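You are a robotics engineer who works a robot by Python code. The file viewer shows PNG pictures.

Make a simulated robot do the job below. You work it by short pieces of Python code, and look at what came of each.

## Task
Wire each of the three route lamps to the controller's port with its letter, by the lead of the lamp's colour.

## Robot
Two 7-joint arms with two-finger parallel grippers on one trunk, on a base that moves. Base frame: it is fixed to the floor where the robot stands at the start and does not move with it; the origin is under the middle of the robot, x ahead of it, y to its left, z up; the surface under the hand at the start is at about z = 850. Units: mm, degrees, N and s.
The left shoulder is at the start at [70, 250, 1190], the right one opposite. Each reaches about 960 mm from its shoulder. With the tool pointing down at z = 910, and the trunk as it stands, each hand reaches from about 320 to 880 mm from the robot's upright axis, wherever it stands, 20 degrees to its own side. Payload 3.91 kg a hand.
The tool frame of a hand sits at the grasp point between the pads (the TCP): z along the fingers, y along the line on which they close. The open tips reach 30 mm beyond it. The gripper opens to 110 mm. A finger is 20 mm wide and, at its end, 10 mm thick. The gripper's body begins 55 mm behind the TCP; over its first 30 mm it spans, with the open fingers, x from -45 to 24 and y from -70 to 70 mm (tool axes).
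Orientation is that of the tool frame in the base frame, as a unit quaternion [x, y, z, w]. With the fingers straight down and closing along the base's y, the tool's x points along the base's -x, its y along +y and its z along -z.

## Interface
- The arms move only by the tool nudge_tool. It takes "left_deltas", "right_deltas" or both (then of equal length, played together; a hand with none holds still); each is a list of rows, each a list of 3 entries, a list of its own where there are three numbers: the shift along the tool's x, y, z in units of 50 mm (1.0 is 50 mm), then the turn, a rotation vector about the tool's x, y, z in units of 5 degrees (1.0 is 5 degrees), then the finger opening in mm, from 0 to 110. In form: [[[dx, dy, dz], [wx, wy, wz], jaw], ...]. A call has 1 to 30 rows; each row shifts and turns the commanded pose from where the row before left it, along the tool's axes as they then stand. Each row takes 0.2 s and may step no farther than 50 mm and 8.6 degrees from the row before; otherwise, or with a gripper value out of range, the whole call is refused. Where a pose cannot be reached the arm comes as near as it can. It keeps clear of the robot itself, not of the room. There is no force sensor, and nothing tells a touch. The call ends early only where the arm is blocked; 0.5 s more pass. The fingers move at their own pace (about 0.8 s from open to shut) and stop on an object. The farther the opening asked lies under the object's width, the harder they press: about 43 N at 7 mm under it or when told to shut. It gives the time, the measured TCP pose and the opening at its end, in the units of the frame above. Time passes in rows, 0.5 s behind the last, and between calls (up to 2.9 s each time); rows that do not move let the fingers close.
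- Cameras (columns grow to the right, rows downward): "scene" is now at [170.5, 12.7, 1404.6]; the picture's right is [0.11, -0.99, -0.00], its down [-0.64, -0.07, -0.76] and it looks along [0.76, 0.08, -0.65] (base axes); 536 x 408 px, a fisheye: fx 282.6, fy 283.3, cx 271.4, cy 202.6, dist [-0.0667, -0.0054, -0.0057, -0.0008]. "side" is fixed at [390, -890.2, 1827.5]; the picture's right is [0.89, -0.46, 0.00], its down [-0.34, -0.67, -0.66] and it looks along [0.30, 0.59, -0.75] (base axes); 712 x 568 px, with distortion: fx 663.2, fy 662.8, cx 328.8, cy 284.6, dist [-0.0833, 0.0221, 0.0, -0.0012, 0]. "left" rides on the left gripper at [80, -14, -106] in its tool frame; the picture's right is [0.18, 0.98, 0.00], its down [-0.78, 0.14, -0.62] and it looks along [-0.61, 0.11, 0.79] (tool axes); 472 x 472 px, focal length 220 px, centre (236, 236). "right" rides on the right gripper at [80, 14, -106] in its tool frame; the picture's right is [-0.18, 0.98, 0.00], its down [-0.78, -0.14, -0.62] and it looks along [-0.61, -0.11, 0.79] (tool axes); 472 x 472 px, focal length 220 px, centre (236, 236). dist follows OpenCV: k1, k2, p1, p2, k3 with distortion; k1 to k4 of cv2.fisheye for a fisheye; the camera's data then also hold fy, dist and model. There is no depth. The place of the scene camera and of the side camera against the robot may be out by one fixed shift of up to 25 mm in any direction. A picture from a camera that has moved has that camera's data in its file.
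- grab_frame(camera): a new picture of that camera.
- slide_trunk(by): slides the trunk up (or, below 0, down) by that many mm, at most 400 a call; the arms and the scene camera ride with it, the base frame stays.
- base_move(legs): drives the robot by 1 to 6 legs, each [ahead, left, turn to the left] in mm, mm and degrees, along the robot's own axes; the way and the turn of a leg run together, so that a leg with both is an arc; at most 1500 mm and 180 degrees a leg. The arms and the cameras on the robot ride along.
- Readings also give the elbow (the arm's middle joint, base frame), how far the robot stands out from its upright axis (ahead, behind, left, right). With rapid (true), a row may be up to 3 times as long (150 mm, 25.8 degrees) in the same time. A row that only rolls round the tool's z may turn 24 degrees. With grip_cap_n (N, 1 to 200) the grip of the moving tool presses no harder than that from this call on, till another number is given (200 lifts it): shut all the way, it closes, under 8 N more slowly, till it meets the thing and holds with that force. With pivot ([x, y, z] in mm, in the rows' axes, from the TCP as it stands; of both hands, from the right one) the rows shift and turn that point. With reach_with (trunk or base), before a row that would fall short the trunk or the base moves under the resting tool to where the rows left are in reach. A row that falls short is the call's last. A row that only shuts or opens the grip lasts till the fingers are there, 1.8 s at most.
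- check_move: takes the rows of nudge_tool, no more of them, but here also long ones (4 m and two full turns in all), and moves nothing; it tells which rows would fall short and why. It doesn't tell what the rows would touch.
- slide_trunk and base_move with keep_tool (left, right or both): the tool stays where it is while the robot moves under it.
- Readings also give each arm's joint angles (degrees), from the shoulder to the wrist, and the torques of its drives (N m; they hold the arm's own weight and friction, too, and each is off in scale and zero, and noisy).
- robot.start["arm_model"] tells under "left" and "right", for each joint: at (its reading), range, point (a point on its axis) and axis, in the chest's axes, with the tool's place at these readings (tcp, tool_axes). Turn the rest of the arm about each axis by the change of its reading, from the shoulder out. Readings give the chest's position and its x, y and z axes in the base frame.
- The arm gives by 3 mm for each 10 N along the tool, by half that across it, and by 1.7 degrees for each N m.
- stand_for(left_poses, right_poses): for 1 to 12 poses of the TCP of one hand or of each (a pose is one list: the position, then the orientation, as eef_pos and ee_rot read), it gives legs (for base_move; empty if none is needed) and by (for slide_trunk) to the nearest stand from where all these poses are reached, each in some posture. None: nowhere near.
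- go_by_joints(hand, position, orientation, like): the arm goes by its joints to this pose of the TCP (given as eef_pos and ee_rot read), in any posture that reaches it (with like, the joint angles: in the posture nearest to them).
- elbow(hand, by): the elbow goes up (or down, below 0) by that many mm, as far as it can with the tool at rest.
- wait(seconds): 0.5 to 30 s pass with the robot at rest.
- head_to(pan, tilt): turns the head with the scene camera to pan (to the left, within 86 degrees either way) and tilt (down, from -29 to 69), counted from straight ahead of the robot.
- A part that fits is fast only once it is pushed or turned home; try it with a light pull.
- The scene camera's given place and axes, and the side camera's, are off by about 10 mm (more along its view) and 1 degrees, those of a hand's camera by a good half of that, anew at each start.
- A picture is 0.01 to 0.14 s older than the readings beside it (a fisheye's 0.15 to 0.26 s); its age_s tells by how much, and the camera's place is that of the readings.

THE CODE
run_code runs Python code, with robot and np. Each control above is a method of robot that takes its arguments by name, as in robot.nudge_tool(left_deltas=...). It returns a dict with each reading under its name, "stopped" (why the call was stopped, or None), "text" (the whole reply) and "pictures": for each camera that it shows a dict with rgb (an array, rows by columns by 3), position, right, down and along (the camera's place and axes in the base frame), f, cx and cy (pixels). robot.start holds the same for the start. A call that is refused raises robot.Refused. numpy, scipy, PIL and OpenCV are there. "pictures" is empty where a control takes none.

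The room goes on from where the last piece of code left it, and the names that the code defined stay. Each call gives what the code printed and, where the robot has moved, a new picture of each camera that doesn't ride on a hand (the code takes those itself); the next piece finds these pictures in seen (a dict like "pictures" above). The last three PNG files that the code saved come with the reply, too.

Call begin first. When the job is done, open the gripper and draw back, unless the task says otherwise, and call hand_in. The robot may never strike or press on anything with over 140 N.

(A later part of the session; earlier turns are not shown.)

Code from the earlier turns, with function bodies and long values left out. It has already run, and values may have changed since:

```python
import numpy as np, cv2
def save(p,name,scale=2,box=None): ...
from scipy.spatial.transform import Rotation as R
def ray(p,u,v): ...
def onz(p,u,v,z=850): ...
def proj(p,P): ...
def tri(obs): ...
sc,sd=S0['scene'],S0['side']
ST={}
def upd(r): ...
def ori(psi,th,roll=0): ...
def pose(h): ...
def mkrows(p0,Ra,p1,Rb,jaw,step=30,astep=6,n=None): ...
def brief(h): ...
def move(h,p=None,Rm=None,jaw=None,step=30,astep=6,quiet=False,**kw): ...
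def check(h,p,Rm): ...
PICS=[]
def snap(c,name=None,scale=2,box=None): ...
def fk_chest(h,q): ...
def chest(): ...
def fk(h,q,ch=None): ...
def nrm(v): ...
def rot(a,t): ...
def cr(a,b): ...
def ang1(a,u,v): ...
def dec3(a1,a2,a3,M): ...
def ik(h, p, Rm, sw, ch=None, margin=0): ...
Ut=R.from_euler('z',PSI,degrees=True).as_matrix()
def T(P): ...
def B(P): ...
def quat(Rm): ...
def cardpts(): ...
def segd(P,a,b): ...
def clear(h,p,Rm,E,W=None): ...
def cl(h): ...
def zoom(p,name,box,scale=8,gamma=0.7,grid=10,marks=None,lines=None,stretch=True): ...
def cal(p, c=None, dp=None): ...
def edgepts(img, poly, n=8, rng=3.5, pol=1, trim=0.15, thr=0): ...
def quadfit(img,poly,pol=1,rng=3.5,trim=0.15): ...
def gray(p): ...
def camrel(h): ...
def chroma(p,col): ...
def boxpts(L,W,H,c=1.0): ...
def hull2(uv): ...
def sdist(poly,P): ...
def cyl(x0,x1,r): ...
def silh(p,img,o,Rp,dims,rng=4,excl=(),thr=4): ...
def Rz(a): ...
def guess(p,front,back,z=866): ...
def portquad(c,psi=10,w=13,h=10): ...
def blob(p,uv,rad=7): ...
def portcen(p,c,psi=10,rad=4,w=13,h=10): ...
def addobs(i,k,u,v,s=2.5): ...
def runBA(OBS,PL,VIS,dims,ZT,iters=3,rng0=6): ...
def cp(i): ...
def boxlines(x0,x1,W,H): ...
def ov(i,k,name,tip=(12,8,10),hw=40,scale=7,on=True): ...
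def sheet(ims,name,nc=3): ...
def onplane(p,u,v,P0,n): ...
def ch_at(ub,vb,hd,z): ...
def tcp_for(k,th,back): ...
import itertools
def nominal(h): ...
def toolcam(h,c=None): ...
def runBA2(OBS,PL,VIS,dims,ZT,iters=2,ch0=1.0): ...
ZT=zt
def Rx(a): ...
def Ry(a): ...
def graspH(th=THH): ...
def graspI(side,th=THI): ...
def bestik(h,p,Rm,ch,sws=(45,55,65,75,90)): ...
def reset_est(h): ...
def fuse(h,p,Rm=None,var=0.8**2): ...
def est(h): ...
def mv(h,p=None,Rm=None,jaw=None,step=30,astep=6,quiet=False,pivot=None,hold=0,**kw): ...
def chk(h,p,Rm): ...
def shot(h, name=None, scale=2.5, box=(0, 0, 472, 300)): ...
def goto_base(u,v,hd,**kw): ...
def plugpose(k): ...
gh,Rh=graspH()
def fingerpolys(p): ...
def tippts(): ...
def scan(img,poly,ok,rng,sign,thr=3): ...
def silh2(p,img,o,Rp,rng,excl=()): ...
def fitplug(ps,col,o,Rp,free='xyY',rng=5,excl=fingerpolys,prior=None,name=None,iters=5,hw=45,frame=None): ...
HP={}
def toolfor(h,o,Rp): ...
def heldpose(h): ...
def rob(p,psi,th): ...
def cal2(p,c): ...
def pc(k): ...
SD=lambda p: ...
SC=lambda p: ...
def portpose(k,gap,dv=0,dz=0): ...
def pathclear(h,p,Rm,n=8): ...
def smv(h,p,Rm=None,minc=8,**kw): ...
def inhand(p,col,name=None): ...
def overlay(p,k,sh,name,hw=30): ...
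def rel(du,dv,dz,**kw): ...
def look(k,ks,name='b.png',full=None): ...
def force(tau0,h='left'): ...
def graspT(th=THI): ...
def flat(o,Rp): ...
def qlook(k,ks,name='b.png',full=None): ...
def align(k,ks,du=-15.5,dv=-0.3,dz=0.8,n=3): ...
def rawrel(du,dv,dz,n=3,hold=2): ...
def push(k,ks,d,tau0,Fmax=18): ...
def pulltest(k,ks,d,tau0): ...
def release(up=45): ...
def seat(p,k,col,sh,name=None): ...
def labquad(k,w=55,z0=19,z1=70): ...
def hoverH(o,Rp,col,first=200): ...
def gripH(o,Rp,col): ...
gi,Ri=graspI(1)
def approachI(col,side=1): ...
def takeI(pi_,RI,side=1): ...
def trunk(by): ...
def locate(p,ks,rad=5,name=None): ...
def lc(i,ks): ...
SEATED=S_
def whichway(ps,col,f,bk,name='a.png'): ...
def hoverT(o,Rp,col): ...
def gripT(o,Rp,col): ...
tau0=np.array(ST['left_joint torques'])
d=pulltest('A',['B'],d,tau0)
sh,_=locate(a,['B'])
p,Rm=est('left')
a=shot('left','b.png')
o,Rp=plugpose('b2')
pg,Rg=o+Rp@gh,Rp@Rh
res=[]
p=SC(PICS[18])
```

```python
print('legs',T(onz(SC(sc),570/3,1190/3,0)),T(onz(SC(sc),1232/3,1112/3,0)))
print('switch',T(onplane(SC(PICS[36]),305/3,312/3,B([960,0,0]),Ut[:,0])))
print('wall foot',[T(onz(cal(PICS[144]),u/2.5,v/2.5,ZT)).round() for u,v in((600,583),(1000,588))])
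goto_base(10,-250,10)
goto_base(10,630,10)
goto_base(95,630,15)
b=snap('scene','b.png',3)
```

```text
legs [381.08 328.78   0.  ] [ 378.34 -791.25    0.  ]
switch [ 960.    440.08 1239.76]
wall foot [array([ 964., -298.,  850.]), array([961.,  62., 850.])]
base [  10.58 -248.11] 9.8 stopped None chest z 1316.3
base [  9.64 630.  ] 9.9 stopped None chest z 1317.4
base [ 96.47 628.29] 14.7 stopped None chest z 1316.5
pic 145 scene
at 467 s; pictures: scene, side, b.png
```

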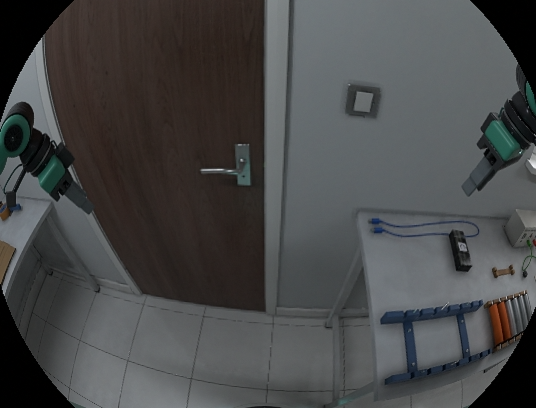

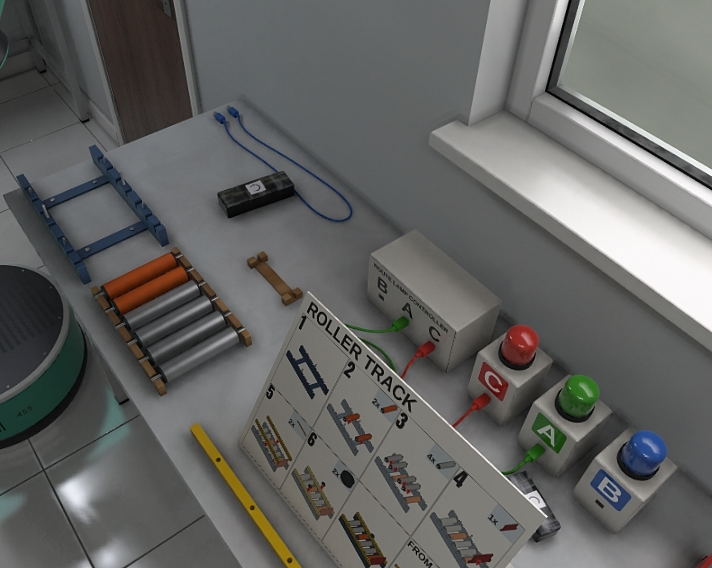

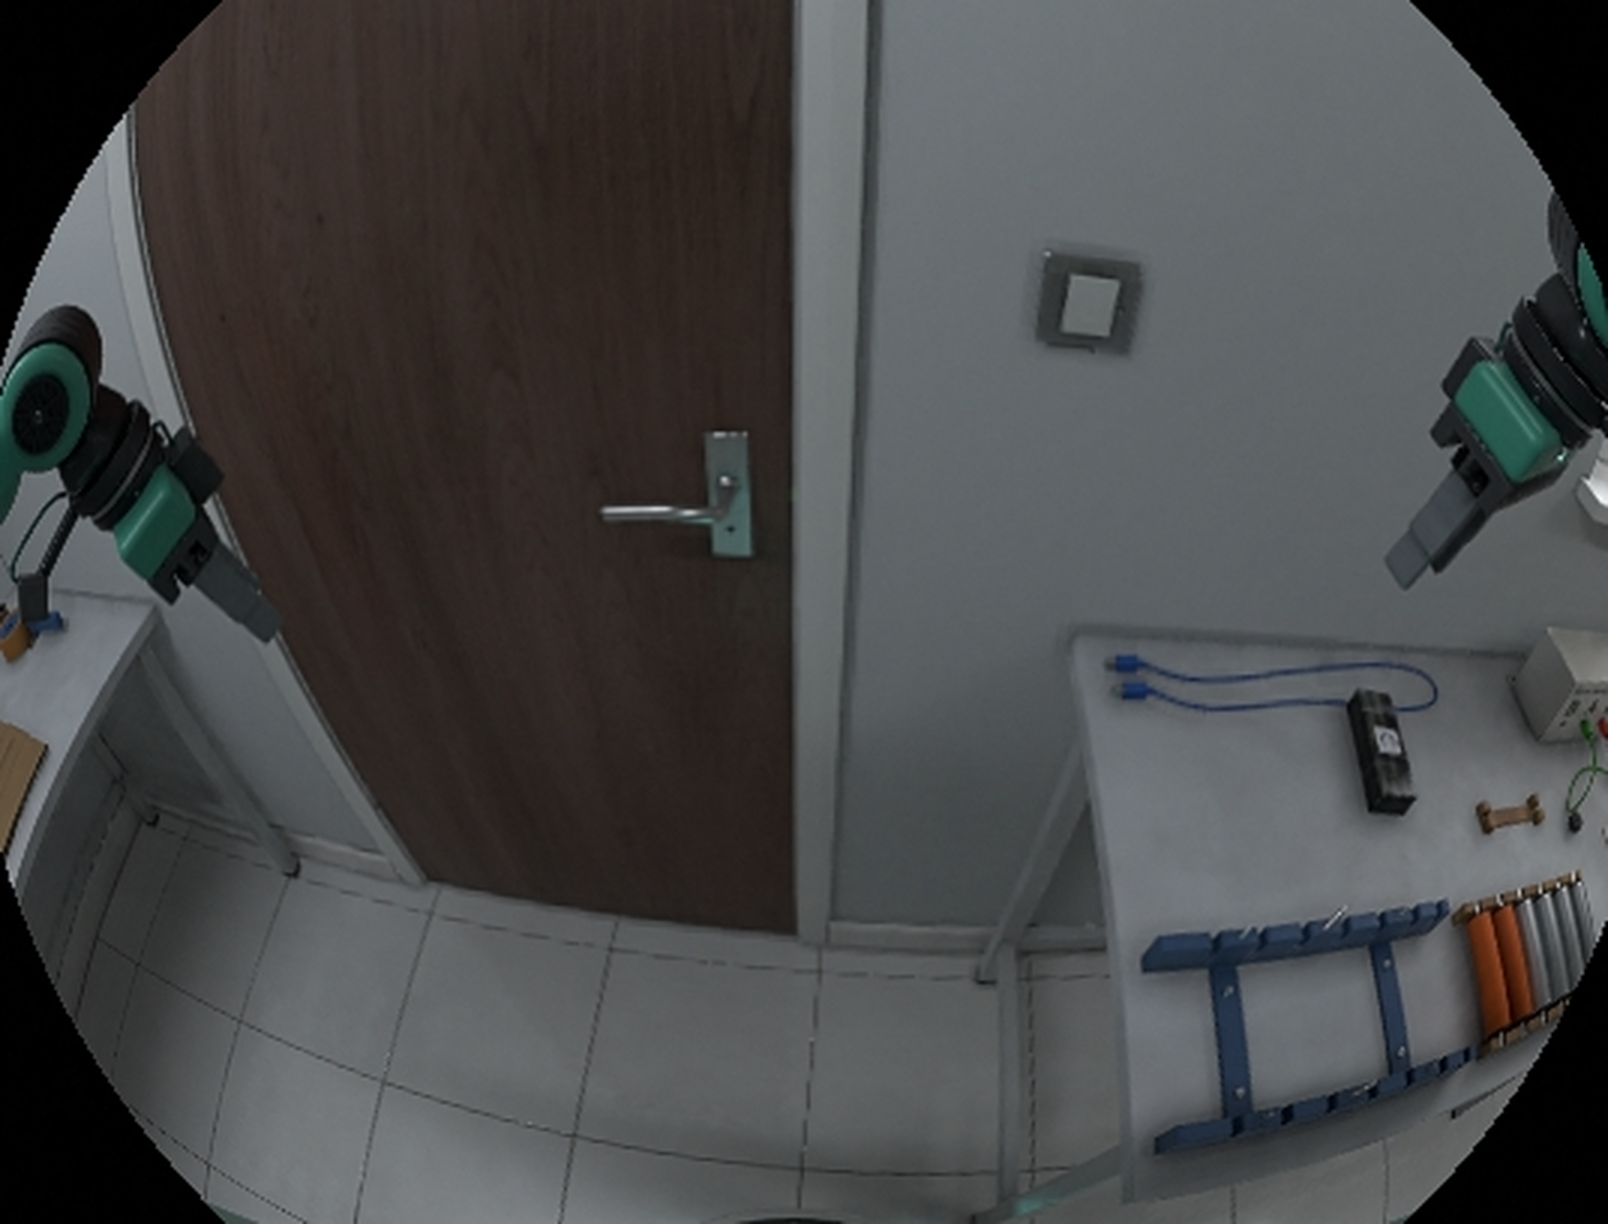

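```python
p1=pg+B([-110,0,90])
if chk('right',p1,Rg): smv('right',p1,Rg,jaw=24,hold=2)
a=shot('right','a.png');o,Rp=fitplug([a],'b',o,Rp,rng=8,name='b.png');pg,Rg=o+Rp@gh,Rp@Rh;print(T(o))
```

```text
check right every row is in reach
   path clearance (fore,wrist,elb,cam,body) [495 761 473 775 707] sw 100
right t 472.4 T [752.7 355.8 972.5] err [ 2.6 -1.4 -0.4] [-0.1 -0.1 -0.1] w 24.0 q [  84   46 -104   88   78  -79  138] clr [562, 789, 540, 888, 770]
pic 146 right
fit xyY [-1.98 -1.25  0.01] sd [0.21 0.21 0.74] n [(41, 8)] rms 0.1
[858.93 340.18 857.94]
at 472 s; pictures: scene, side, a.png, b.png
```

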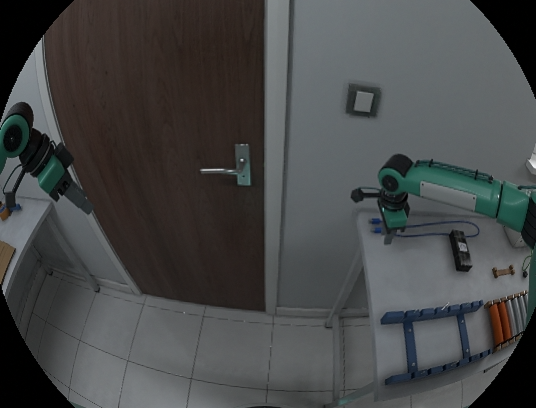

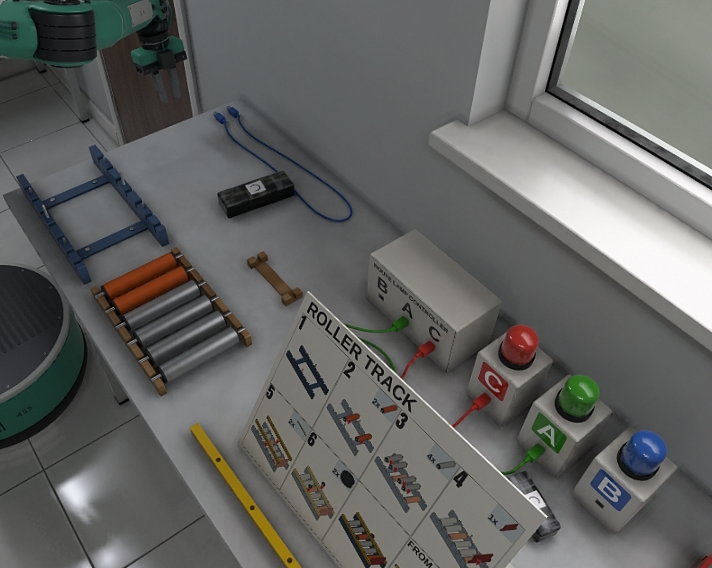

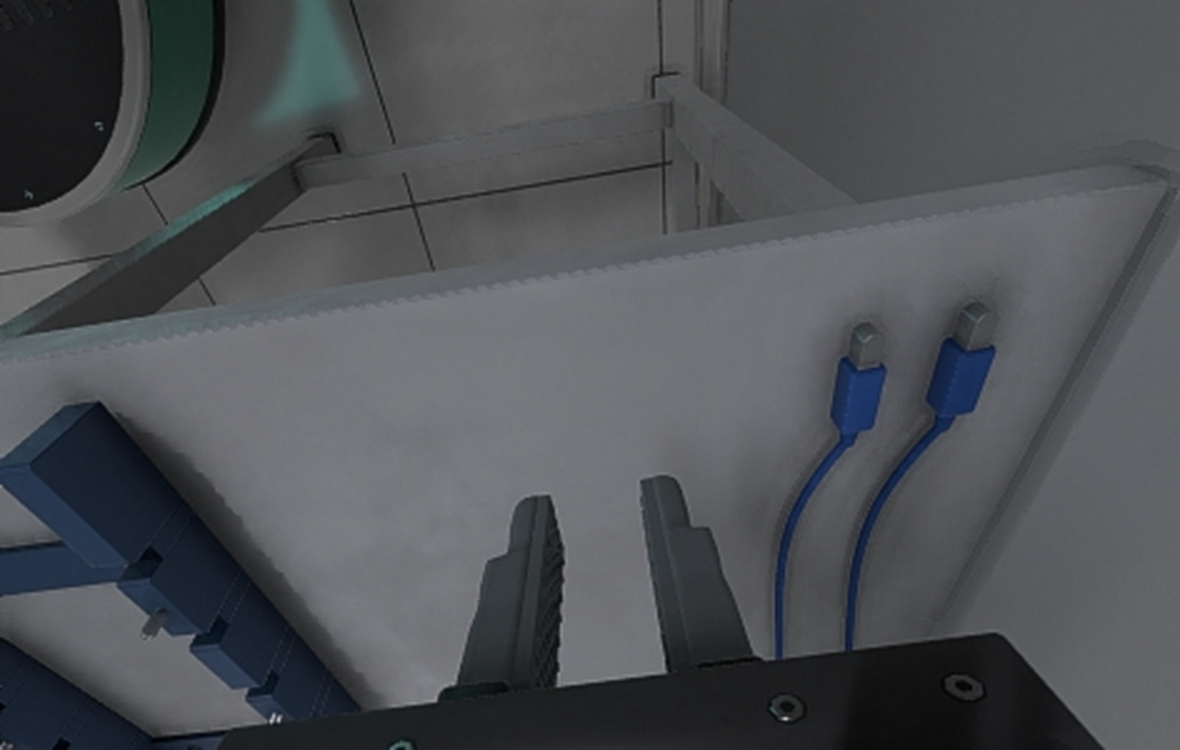

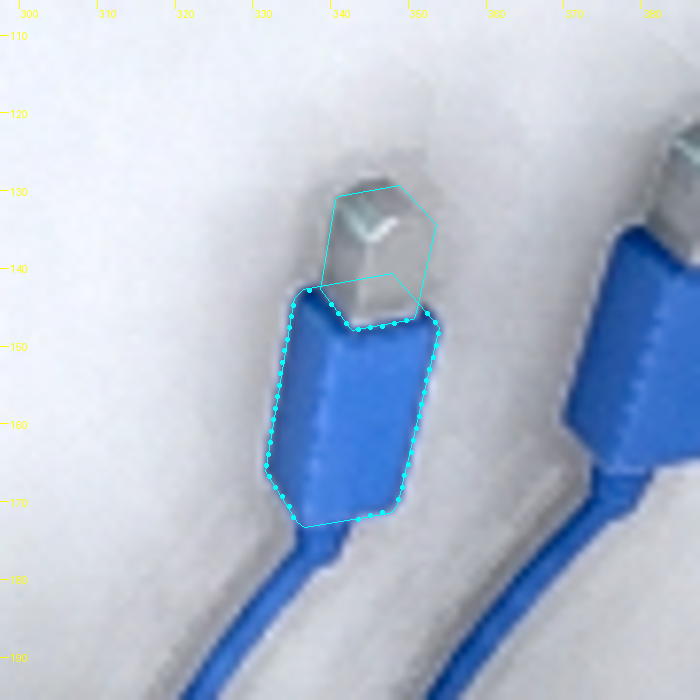

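```python
print('table corner',T(onz(a,1170/2.5,183/2.5,ZT)))
smv('right',pg+[0,0,45],Rg,step=15,hold=2)
a=shot('right');o,Rp=fitplug([a],'b',o,Rp);pg,Rg=o+Rp@gh,Rp@Rh
mv('right',pg+[0,0,18],Rg,hold=2,step=15)
b=shot('right');o,Rp=fitplug([b],'b',o,Rp,name='b.png')
gripH(o,Rp,'b')
p,Rm=est('right');smv('right',p+B([-30,-15,50]),Rm,step=12)
smv('right',B([720,280,1010]),Rm,step=12,hold=1)
a=shot('right','a.png')
```

```text
table corner [950.86 384.   850.44]
   path clearance (fore,wrist,elb,cam,body) [550 789 528 888 770] sw 80
right t 474.7 T [857.7 355.4 926. ] err [-0.2 -1.4 -1.9] [-0.1 -0.1 -0.1] w 24.0 q [  79   32 -102   58   82  -75  122] clr [632, 820, 610, 918, 802]
pic 147 right
fit xyY [1.05 0.81 0.18] sd [0.16 0.31 0.56] n [(41, 11)] rms 0.29
right t 475.8 T [858.9 357.4 901. ] err [-0.4 -0.   0.1] [-0.1 -0.1 -0.2] w 24.0 q [  77   30 -103   55   82  -72  121] clr [641, 826, 619, 924, 808]
pic 148 right
fit xyY [0.7  0.88 0.07] sd [0.14 0.32 0.47] n [(45, 14)] rms 0.35
   path clearance (fore,wrist,elb,cam,body) [639 826 617 924 808] sw 75
right t 477.0 T [859.7 359.8 882.4] err [-0.7  1.6 -0.8] [-0.1 -0.1 -0.3] w 24.0 q [  75   29 -102   52   82  -71  120] clr [647, 831, 625, 929, 814]
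pic 149 right
fit xyY [-0.41 -0.7   0.27] sd [0.14 0.36 0.45] n [(45, 15)] rms 0.44
plug in grasp frame [-0.6   0.56  0.  ]
right t 477.9 T [859.4 359.9 882.3] err [-0.9  1.3 -0.6] [0.2 0.1 0.4] w 6.8 q [  75   29 -102   52   82  -71  120] clr [647, 830, 625, 928, 813]
right t 479.4 T [859.4 357.2 926.3] err [-0.6 -1.   3.4] [ 0.1 -0.1  0.3] w 6.8 q [  79   31 -103   57   83  -74  121] clr [636, 822, 614, 920, 803]
   path clearance (fore,wrist,elb,cam,body) [593 795 571 894 774] sw 75
right t 481.0 T [831.4 342.9 976.2] err [1.4 0.3 2.5] [ 0.2 -0.   0.2] w 6.8 q [  83   39 -102   70   82  -78  126] clr [596, 795, 574, 893, 774]
   path clearance (fore,wrist,elb,cam,body) [509 706 487 805 685] sw 80
right t 483.6 T [ 720.4  277.4 1010.9] err [ 0.9 -2.5  0.9] [ 0.1 -0.1  0. ] w 6.8 q [  87   58 -103   96   79  -81  132] clr [522, 703, 500, 802, 683]
pic 150 right
at 484 s; pictures: scene, side, b.png, a.png
```

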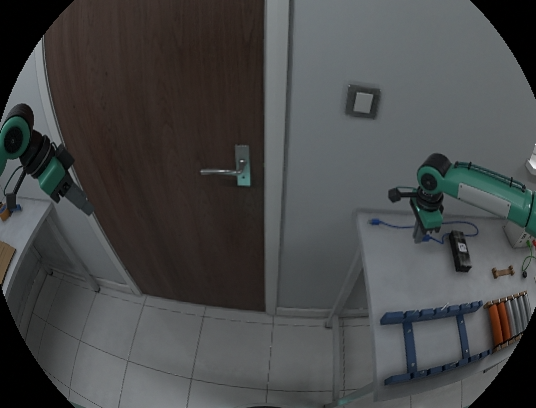

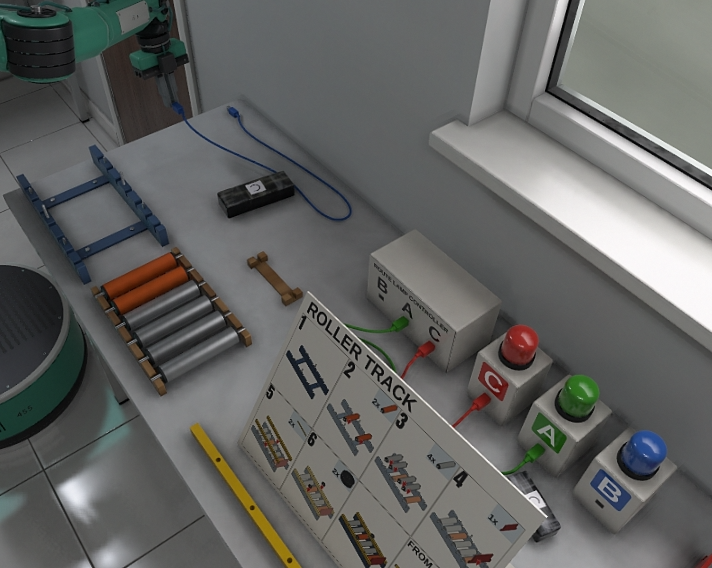

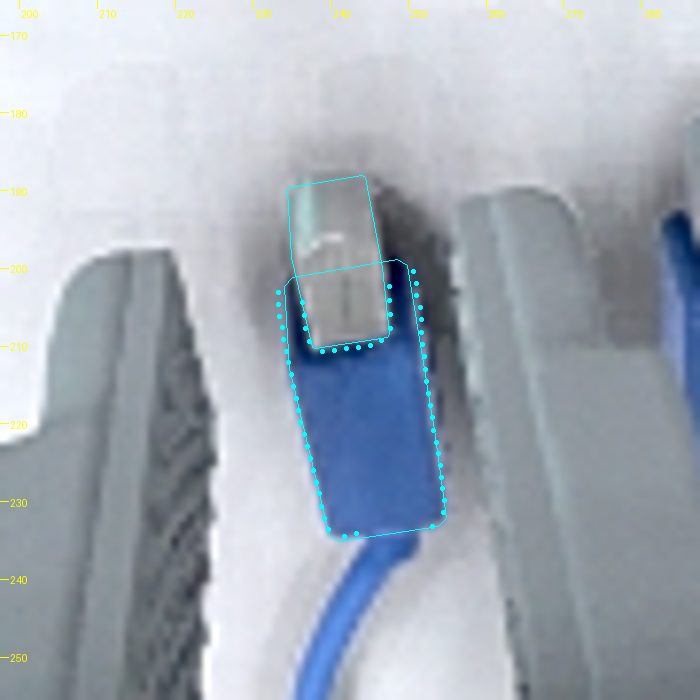

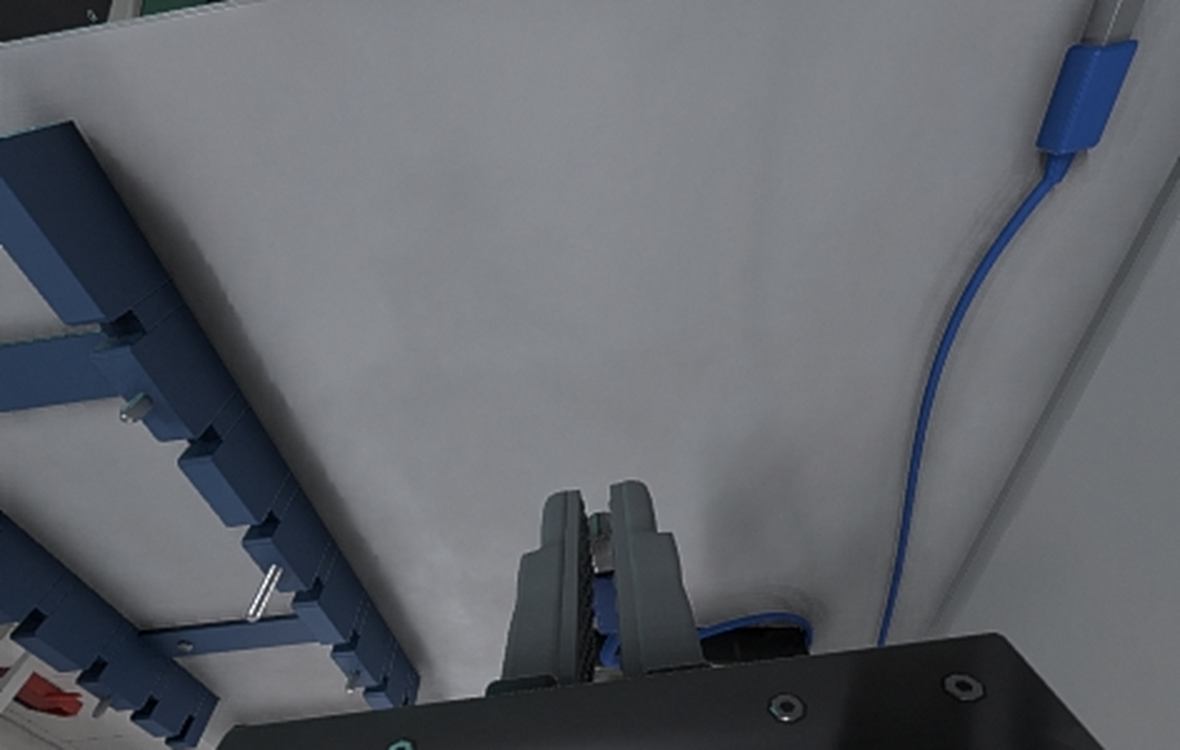

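```python
Rho=Rz(-110)@Rx(-25);oho=B([630,170,1050])
pt,Rt=toolfor('right',oho,Rho)
pm=B([680,220,1050]);Rmid=ori(0,10)
if chk('right',pm,Rmid): smv('right',pm,Rmid,step=12,astep=4)
goto_base(15,630,10,keep_tool='right')
goto_base(15,250,10,keep_tool='right');brief('right')
if chk('right',pt,Rt): smv('right',pt,Rt,step=12,astep=4)
pi_,RI=oho+Rho@gi,Rho@Ri
if chk('left',pi_-RI[:,2]*100,RI): smv('left',pi_-RI[:,2]*100,RI,jaw=50,hold=2)
a=shot('left','a.png')
```

```text
check right every row is in reach
   path clearance (fore,wrist,elb,cam,body) [491 624 469 664 598] sw 80
right t 488.1 T [ 678.2  220.3 1051.2] err [-1.9 -0.   1.2] [ 0.1  0.2 -0.1] w 6.8 q [  91   74 -104  107   79  -71   50] clr [504, 624, 482, 664, 598]
base [ 15.24 635.81] 10.2 stopped None chest z 1318.4
base [ 14.52 242.46] 9.9 stopped None chest z 1320.1
right t 499.7 p [ 629.2  330.  1049.3] z [ 0.17 -0.01 -0.99] y [ 0.01  1.   -0.  ] w 6.8 elb [482.6, -18.3, 1310.5] q [88.7, 16.5, -100.3, 82.4, 80.2, -77.1, 78.5] stop None
check right every row is in reach
   path clearance (fore,wrist,elb,cam,body) [278 501 256 469 515] sw 80
right t 504.4 T [ 628.7  151.3 1071.7] err [-2.3  0.6 -1. ] [-0.1 -0.1 -0.1] w 6.8 q [ 81  31 -87  83 108 -81  -8] clr [269, 502, 247, 470, 517]
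check left every row is in reach
   path clearance (fore,wrist,elb,cam,body) [ 816  742 1153  818  651] sw 95
left t 509.1 T [ 569.6  271.2 1099.1] err [ 0.7 -1.1  0.6] [ 0.1 -0.1  0.1] w 49.7 q [ 74  45 -96 122  13 -30 -16] clr [814, 741, 1158, 816, 650]
pic 151 left
at 509 s; pictures: scene, side, a.png
```

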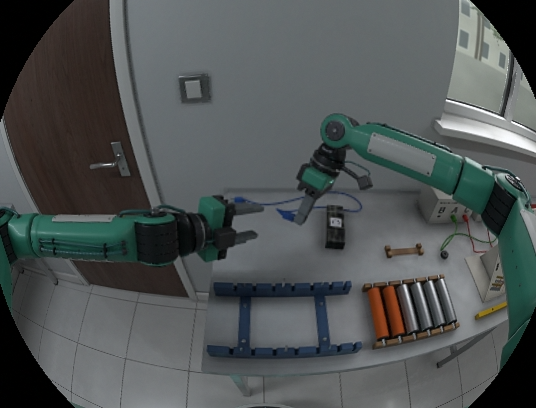

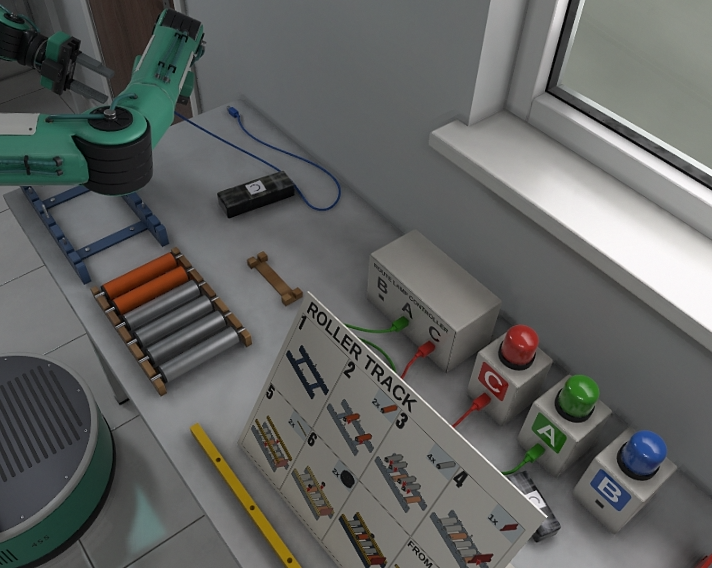

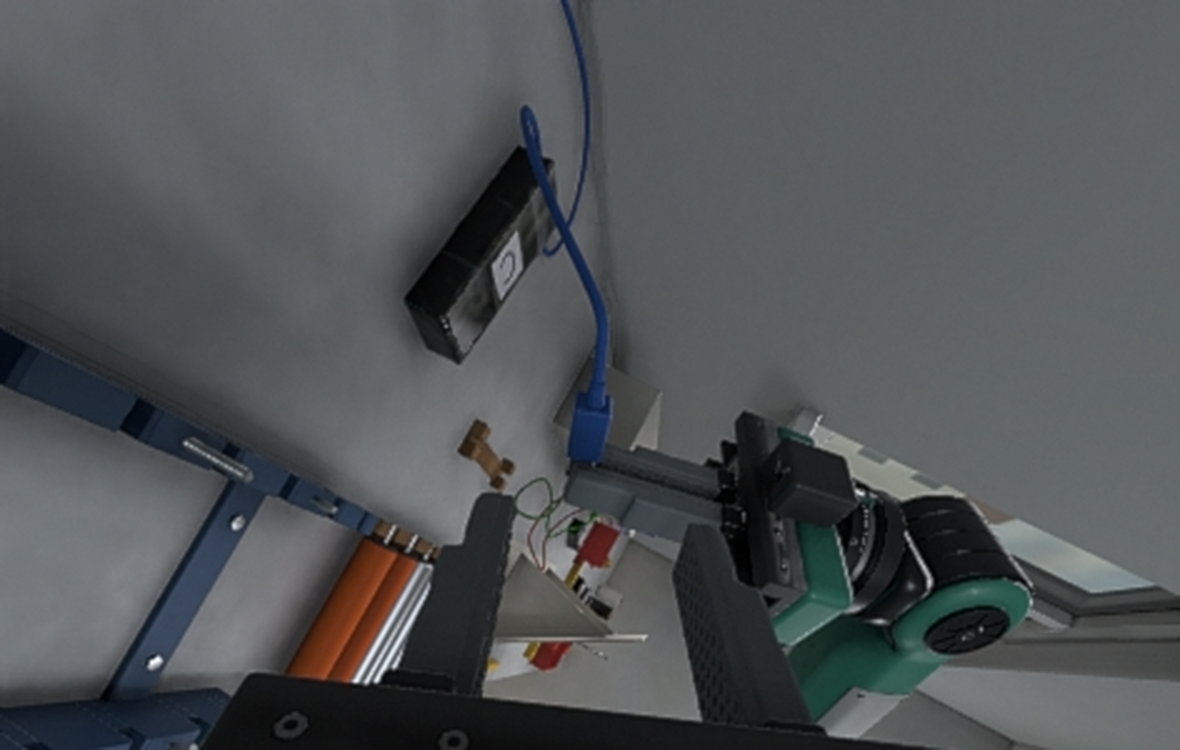

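```python
pi_,RI=approachI('b');print(pi_-est('left')[0])
```

```text
path clearance (fore,wrist,elb,cam,body) [ 759  689 1100  767  601] sw 90
left t 510.8 T [ 607.4  220.5 1069.4] err [-1.3 -0.7  0.2] [0.2 0.1 0.1] w 39.8 q [ 72  36 -96 112  12 -29 -16] clr [758, 688, 1099, 767, 600]
pic 152 left
fit xyzP [-0.16 -0.46  0.71 -0.43] sd [0.81 0.67 0.17 0.53] n [(53, 0)] rms 0.21
left t 512.3 T [ 624.8  200.9 1058.9] err [ 0.2 -0.   0.1] [ 0.  -0.2 -0.1] w 33.7 q [ 71  32 -95 107  12 -28 -16] clr [738, 669, 1083, 749, 582]
pic 153 left
fit xyzP [ 0.55  0.27  0.57 -1.6 ] sd [0.68 0.46 0.16 0.48] n [(56, 0)] rms 0.42
[-0.1  -0.56  0.01]
at 512 s; pictures: scene, side, a.png, b.png
```

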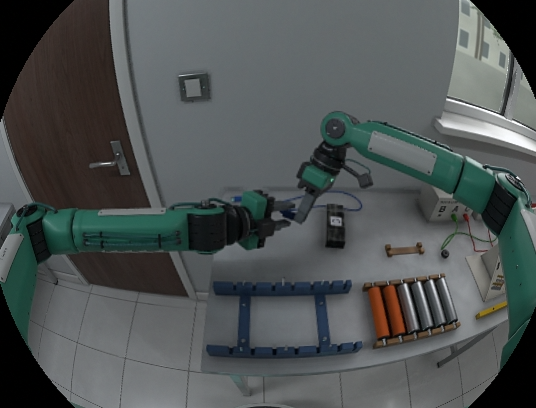

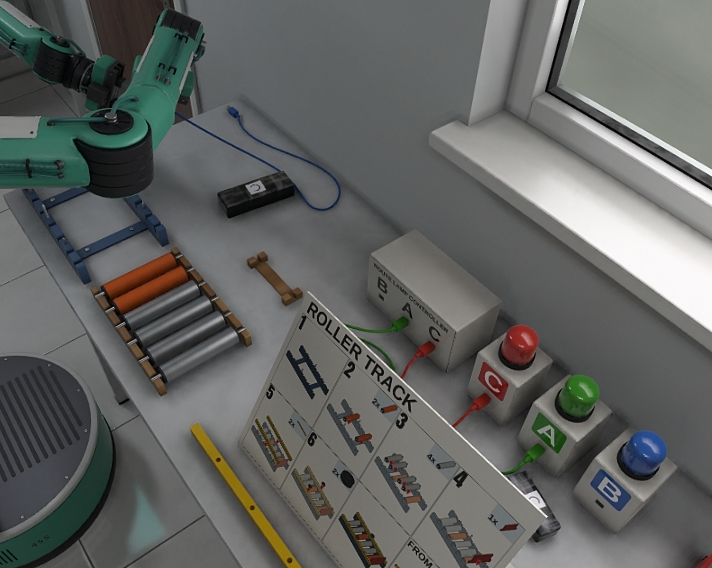

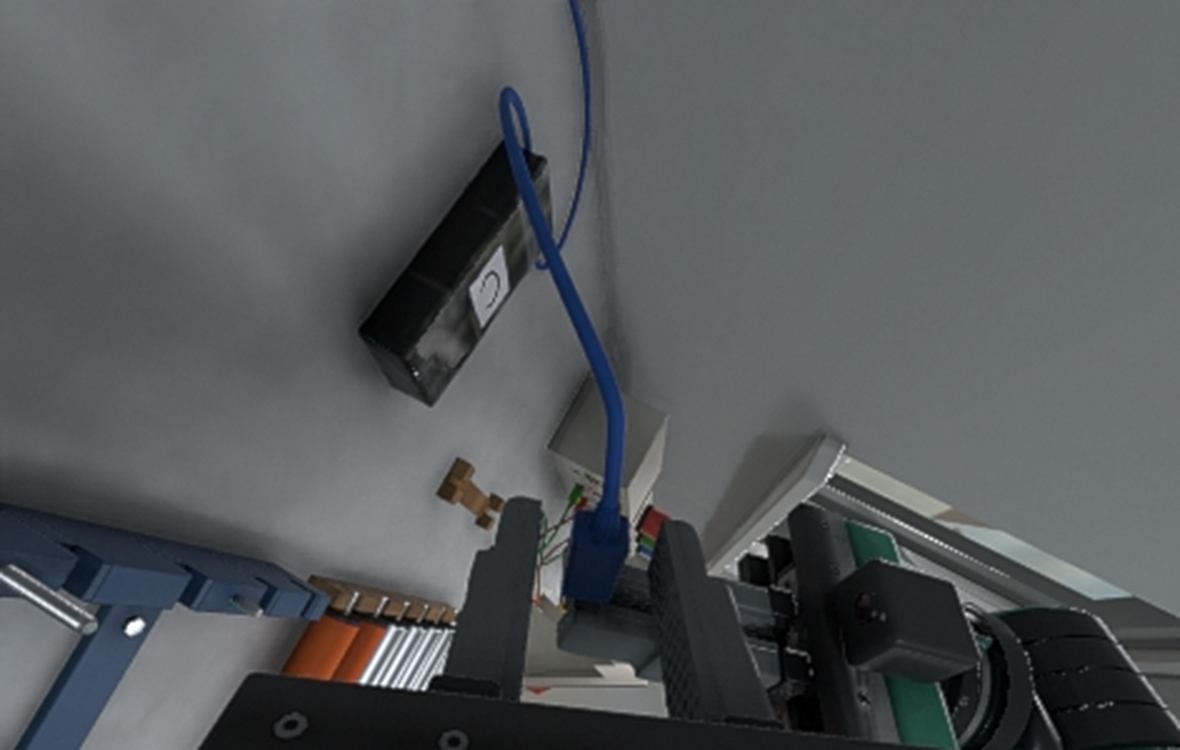

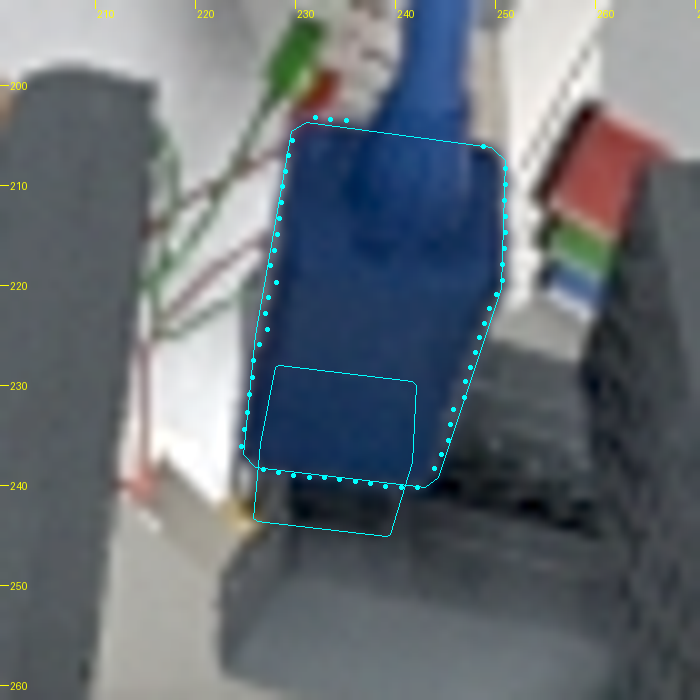

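```python
takeI(pi_,RI)
gi,Ri=graspI(1)
HP['left']=(np.array([-16.9,0.0,28.4]),Ri.T)
p=shot('left','a.png')
o_,R_=inhand(p,'b','b.png');print(o_,np.degrees(R.from_matrix(R_@Ri).as_rotvec()))
print(T(pose('left')[0]),pose('left')[1])
```

```text
left t 513.3 T [ 624.7  201.1 1058.9] err [0.1 0.8 0.1] [ 0.  -0.2 -0.1] w 33.7 q [ 71  32 -95 107  12 -28 -16] clr [738, 669, 1083, 749, 582]
left t 514.1 T [ 624.9  201.  1058.9] err [0.2 0.6 0.1] [ 0.1  0.  -0.1] w 14.8 q [ 71  32 -95 107  12 -28 -16] clr [738, 669, 1078, 749, 582]
right t 515.3 T [ 630.4  149.3 1072.4] err [ 1.  -1.5  0.3] [-0.  0. -0.] w 29.6 q [ 81  31 -87  83 108 -81  -8] clr [272, 500, 250, 468, 515]
   path clearance (fore,wrist,elb,cam,body) [253 476 231 437 483] sw 95
right t 516.7 T [ 629.3  113.2 1108.6] err [ 1.1 -0.9  0.6] [-0.  0. -0.] w 29.6 q [ 83  35 -85  85 110 -85  -9] clr [267, 475, 245, 436, 482]
   path clearance (fore,wrist,elb,cam,body) [253 473 231 429 465] sw 95
right t 518.6 T [ 607.6   52.6 1277.4] err [-0.9 -1.5 -0.8] [-0.  0. -0.] w 29.6 q [ 95  42 -78  88 120 -99  -5] clr [299, 476, 277, 437, 463]
   path clearance (fore,wrist,elb,cam,body) [264 420 242 427 338] sw 100
right t 521.3 T [ 443.1  -90.  1299.7] err [-0.5 -1.9 -0.3] [ 0.1 -0.3  0.3] w 29.6 q [103  76 -74 130 102 -97  36] clr [392, 419, 378, 451, 336]
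pic 154 left
fit xyzQ [-0.56 -0.09  0.26 -0.63] sd [0.81 0.51 0.19 1.06] n [(33, 0)] rms 0.22
[-16.41   0.26  28.12] [-0.   -0.63  0.  ]
[ 624.52  199.99 1059.7 ] [[ 0.61  0.4   0.68]
 [ 0.78 -0.14 -0.61]
 [-0.15  0.91 -0.39]]
at 521 s; pictures: scene, side, a.png, b.png
```

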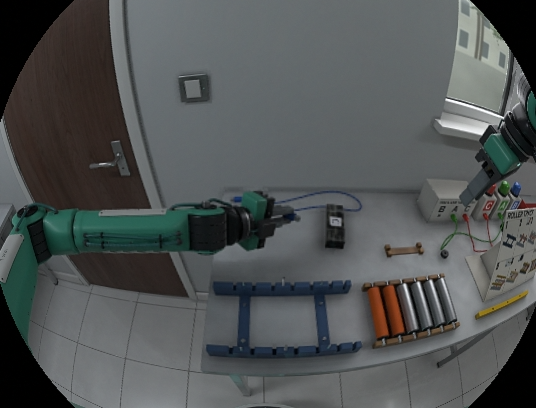

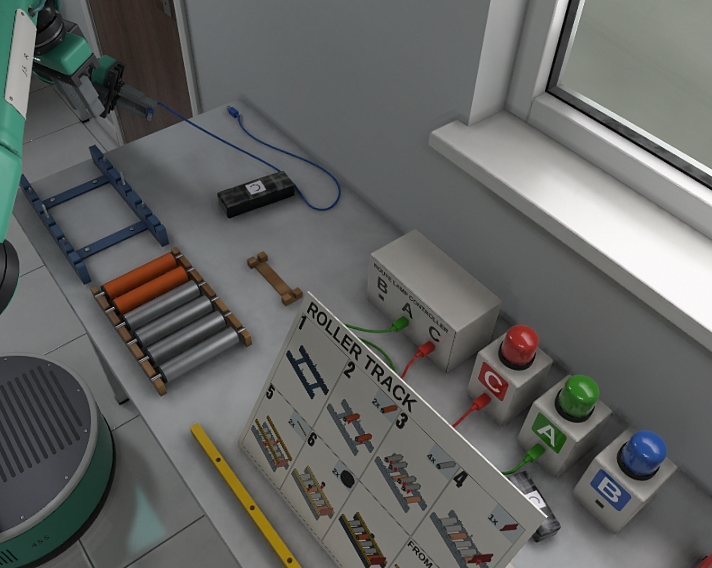

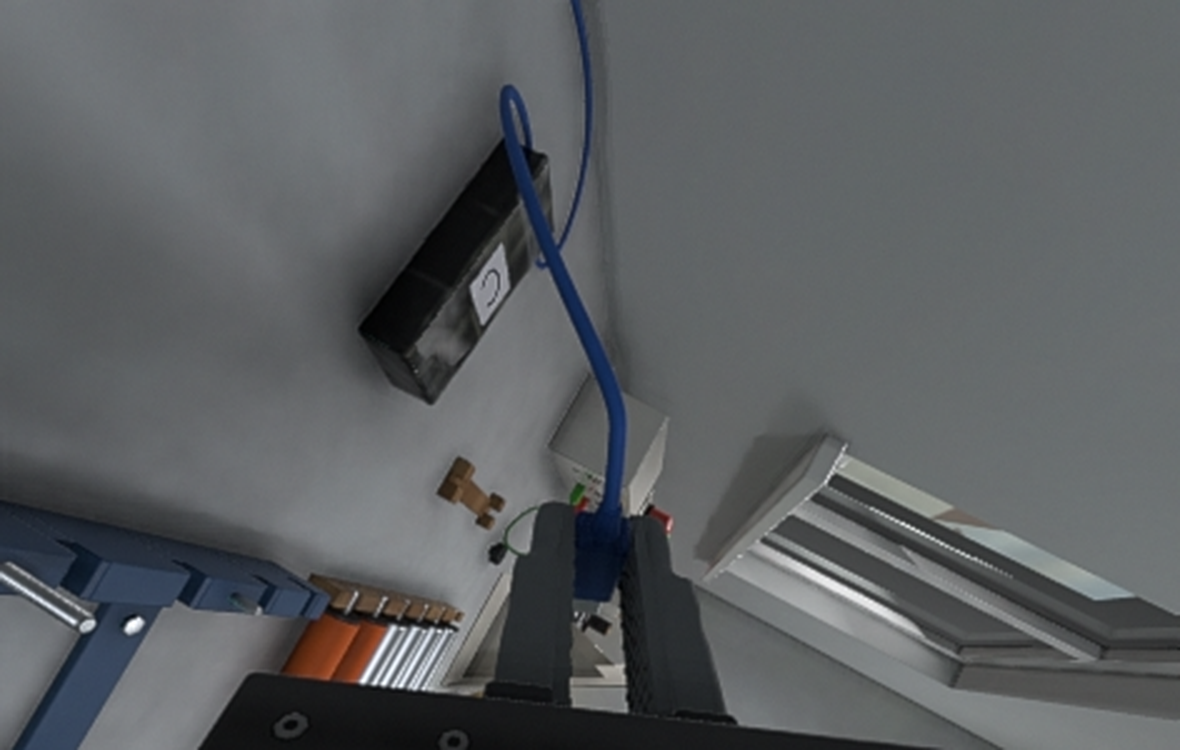

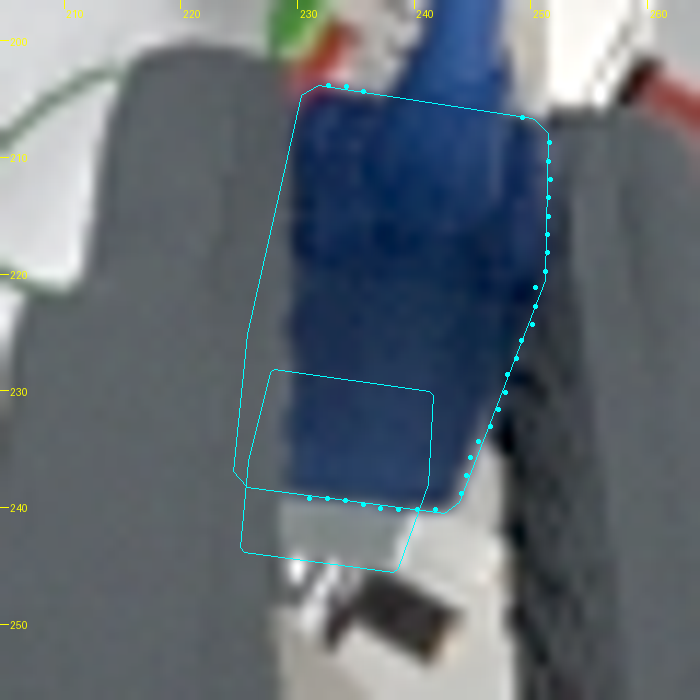

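```python
reset_est('left')
p,Rm=est('left')
smv('left',B([700,170,1170]),Rm,step=15)
tgt=(B([760,130,1300]),ori(-20,60))
if chk('left',*tgt): smv('left',*tgt,step=15,astep=5,hold=1)
shot('left','a.png',2,(0,0,472,472));
```

```text
path clearance (fore,wrist,elb,cam,body) [ 715  646 1027  727  574] sw 95
left t 524.5 T [ 700.8  170.5 1169.3] err [ 0.7  0.6 -0.7] [0. 0. 0.] w 14.8 q [  91   26 -102   97   34  -22  -20] clr [715, 647, 1045, 728, 575]
check left every row is in reach
   path clearance (fore,wrist,elb,cam,body) [665 618 959 620 533] sw 80
left t 529.5 T [ 758.7  130.6 1299.3] err [-1.4  0.4 -0.7] [-0.2 -0.   0.2] w 14.8 q [ 83   9 -68  84  40 -64  44] clr [665, 618, 929, 620, 546]
pic 155 left
at 530 s; pictures: scene, side, a.png
```

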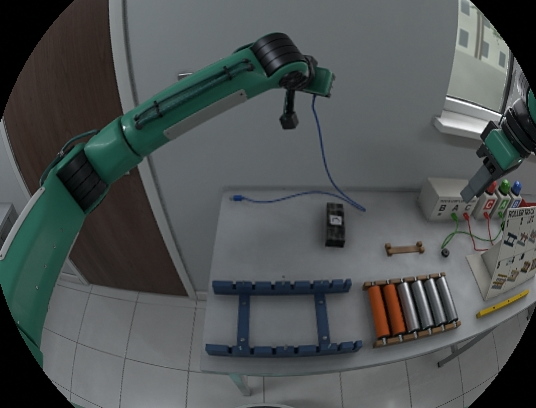

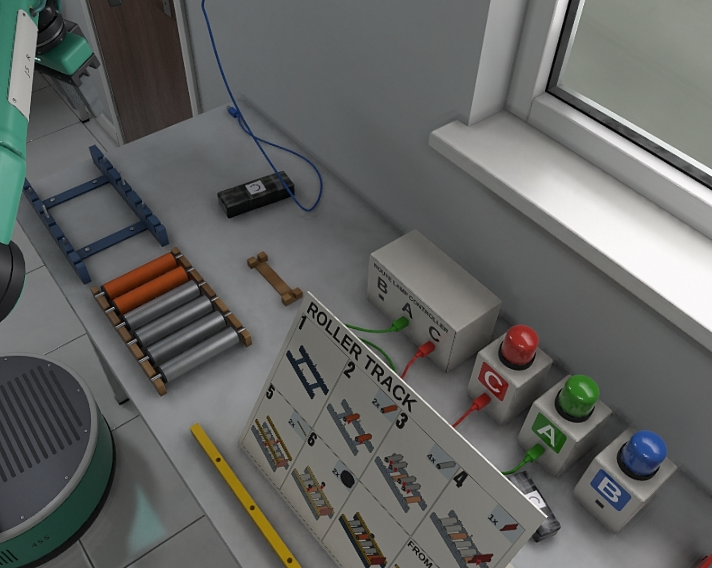

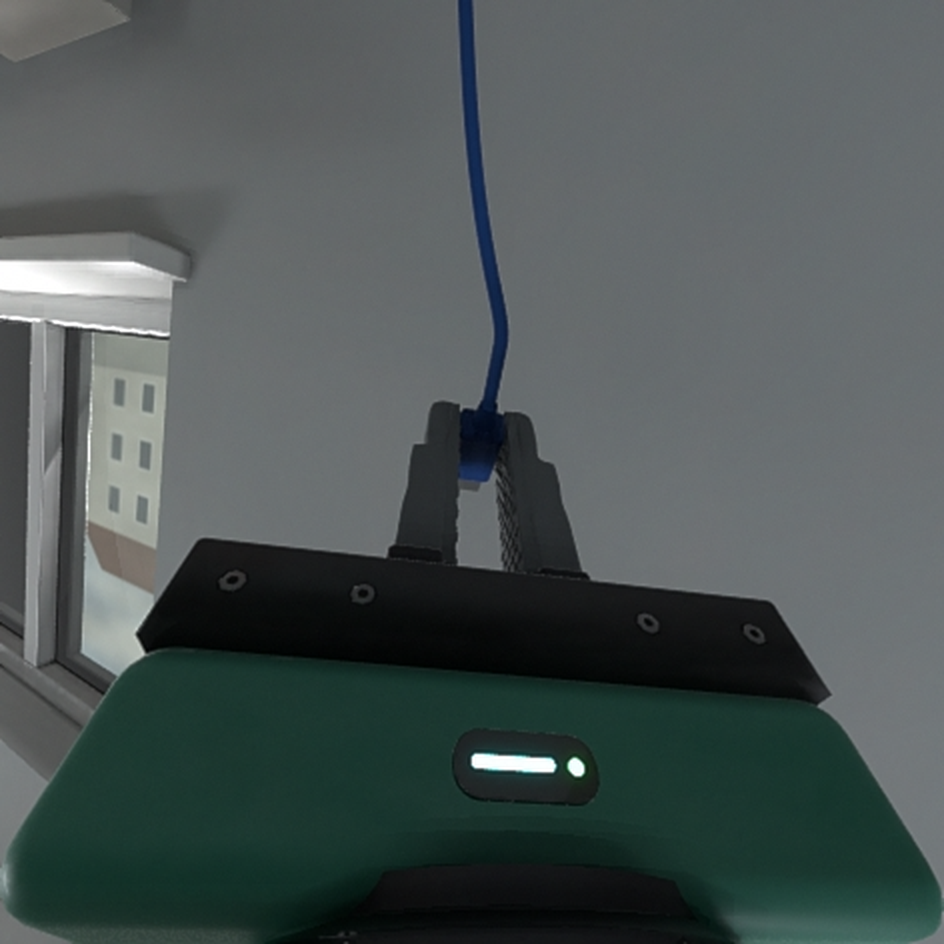

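```python
tgt=(B([790,170,1520]),ori(-15,80))
if chk('left',*tgt): smv('left',*tgt,step=15,astep=5,hold=1)
snap('side','a.png',1.5)
trunk(170)
print(T(pose('left')[0]),T(pose('right')[0]))
```

```text
check left every row is in reach
   path clearance (fore,wrist,elb,cam,body) [664 618 901 620 546] sw 110
left t 533.3 T [ 791.5  169.4 1520.4] err [ 1.6 -0.3  0.4] [-0.3 -0.1 -0.2] w 14.8 q [ 95   9 -59  77  35 -58  43] clr [771, 737, 945, 709, 682]
pic 156 side
chest [-21.6, 239.5, 1484.5] None
[ 790.84  170.05 1689.5 ] [ 443.49  -88.96 1469.7 ]
at 537 s; pictures: scene, side, a.png
```

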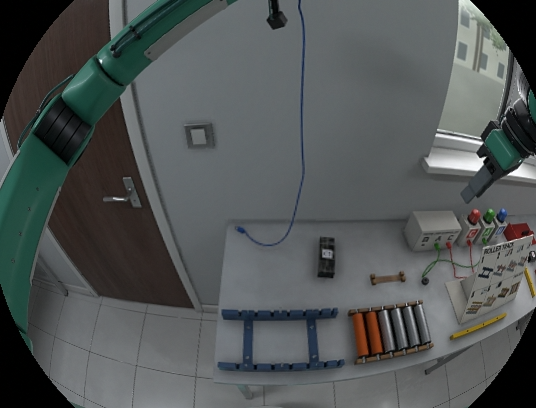

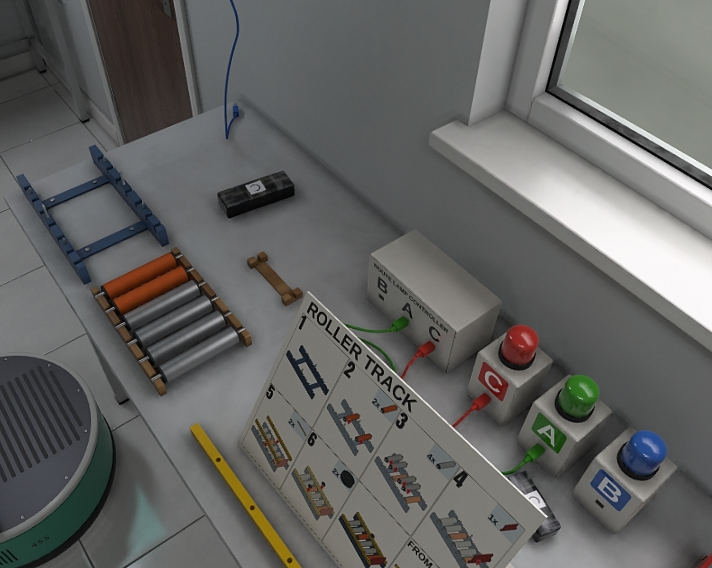

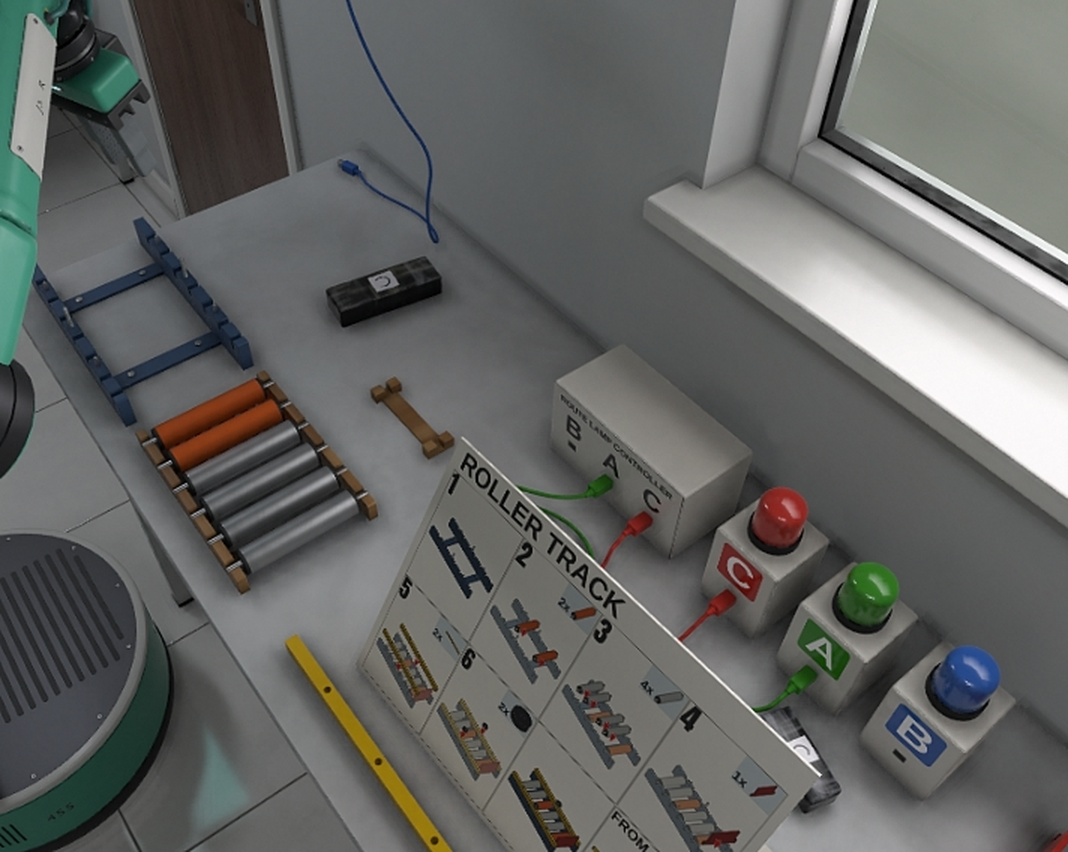

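```python
tgt=(B([760,130,1860]),ori(-10,95))
if chk('left',*tgt): smv('left',*tgt,step=12,astep=5,hold=1)
snap('side','a.png',1.5)
tgt=(B([715,110,2060]),ori(-5,110))
print(chk('left',*tgt))
```

```text
check left every row is in reach
   path clearance (fore,wrist,elb,cam,body) [871 839 939 801 786] sw 110
left t 542.0 T [ 759.8  129.4 1861.3] err [-0.1 -0.6  1.3] [ 0.3 -0.1  0.1] w 14.8 q [109  -1 -57  63  25 -56  48] clr [917, 905, 979, 854, 886]
pic 157 side
check left every row is in reach
True
at 543 s; pictures: scene, side, a.png
```

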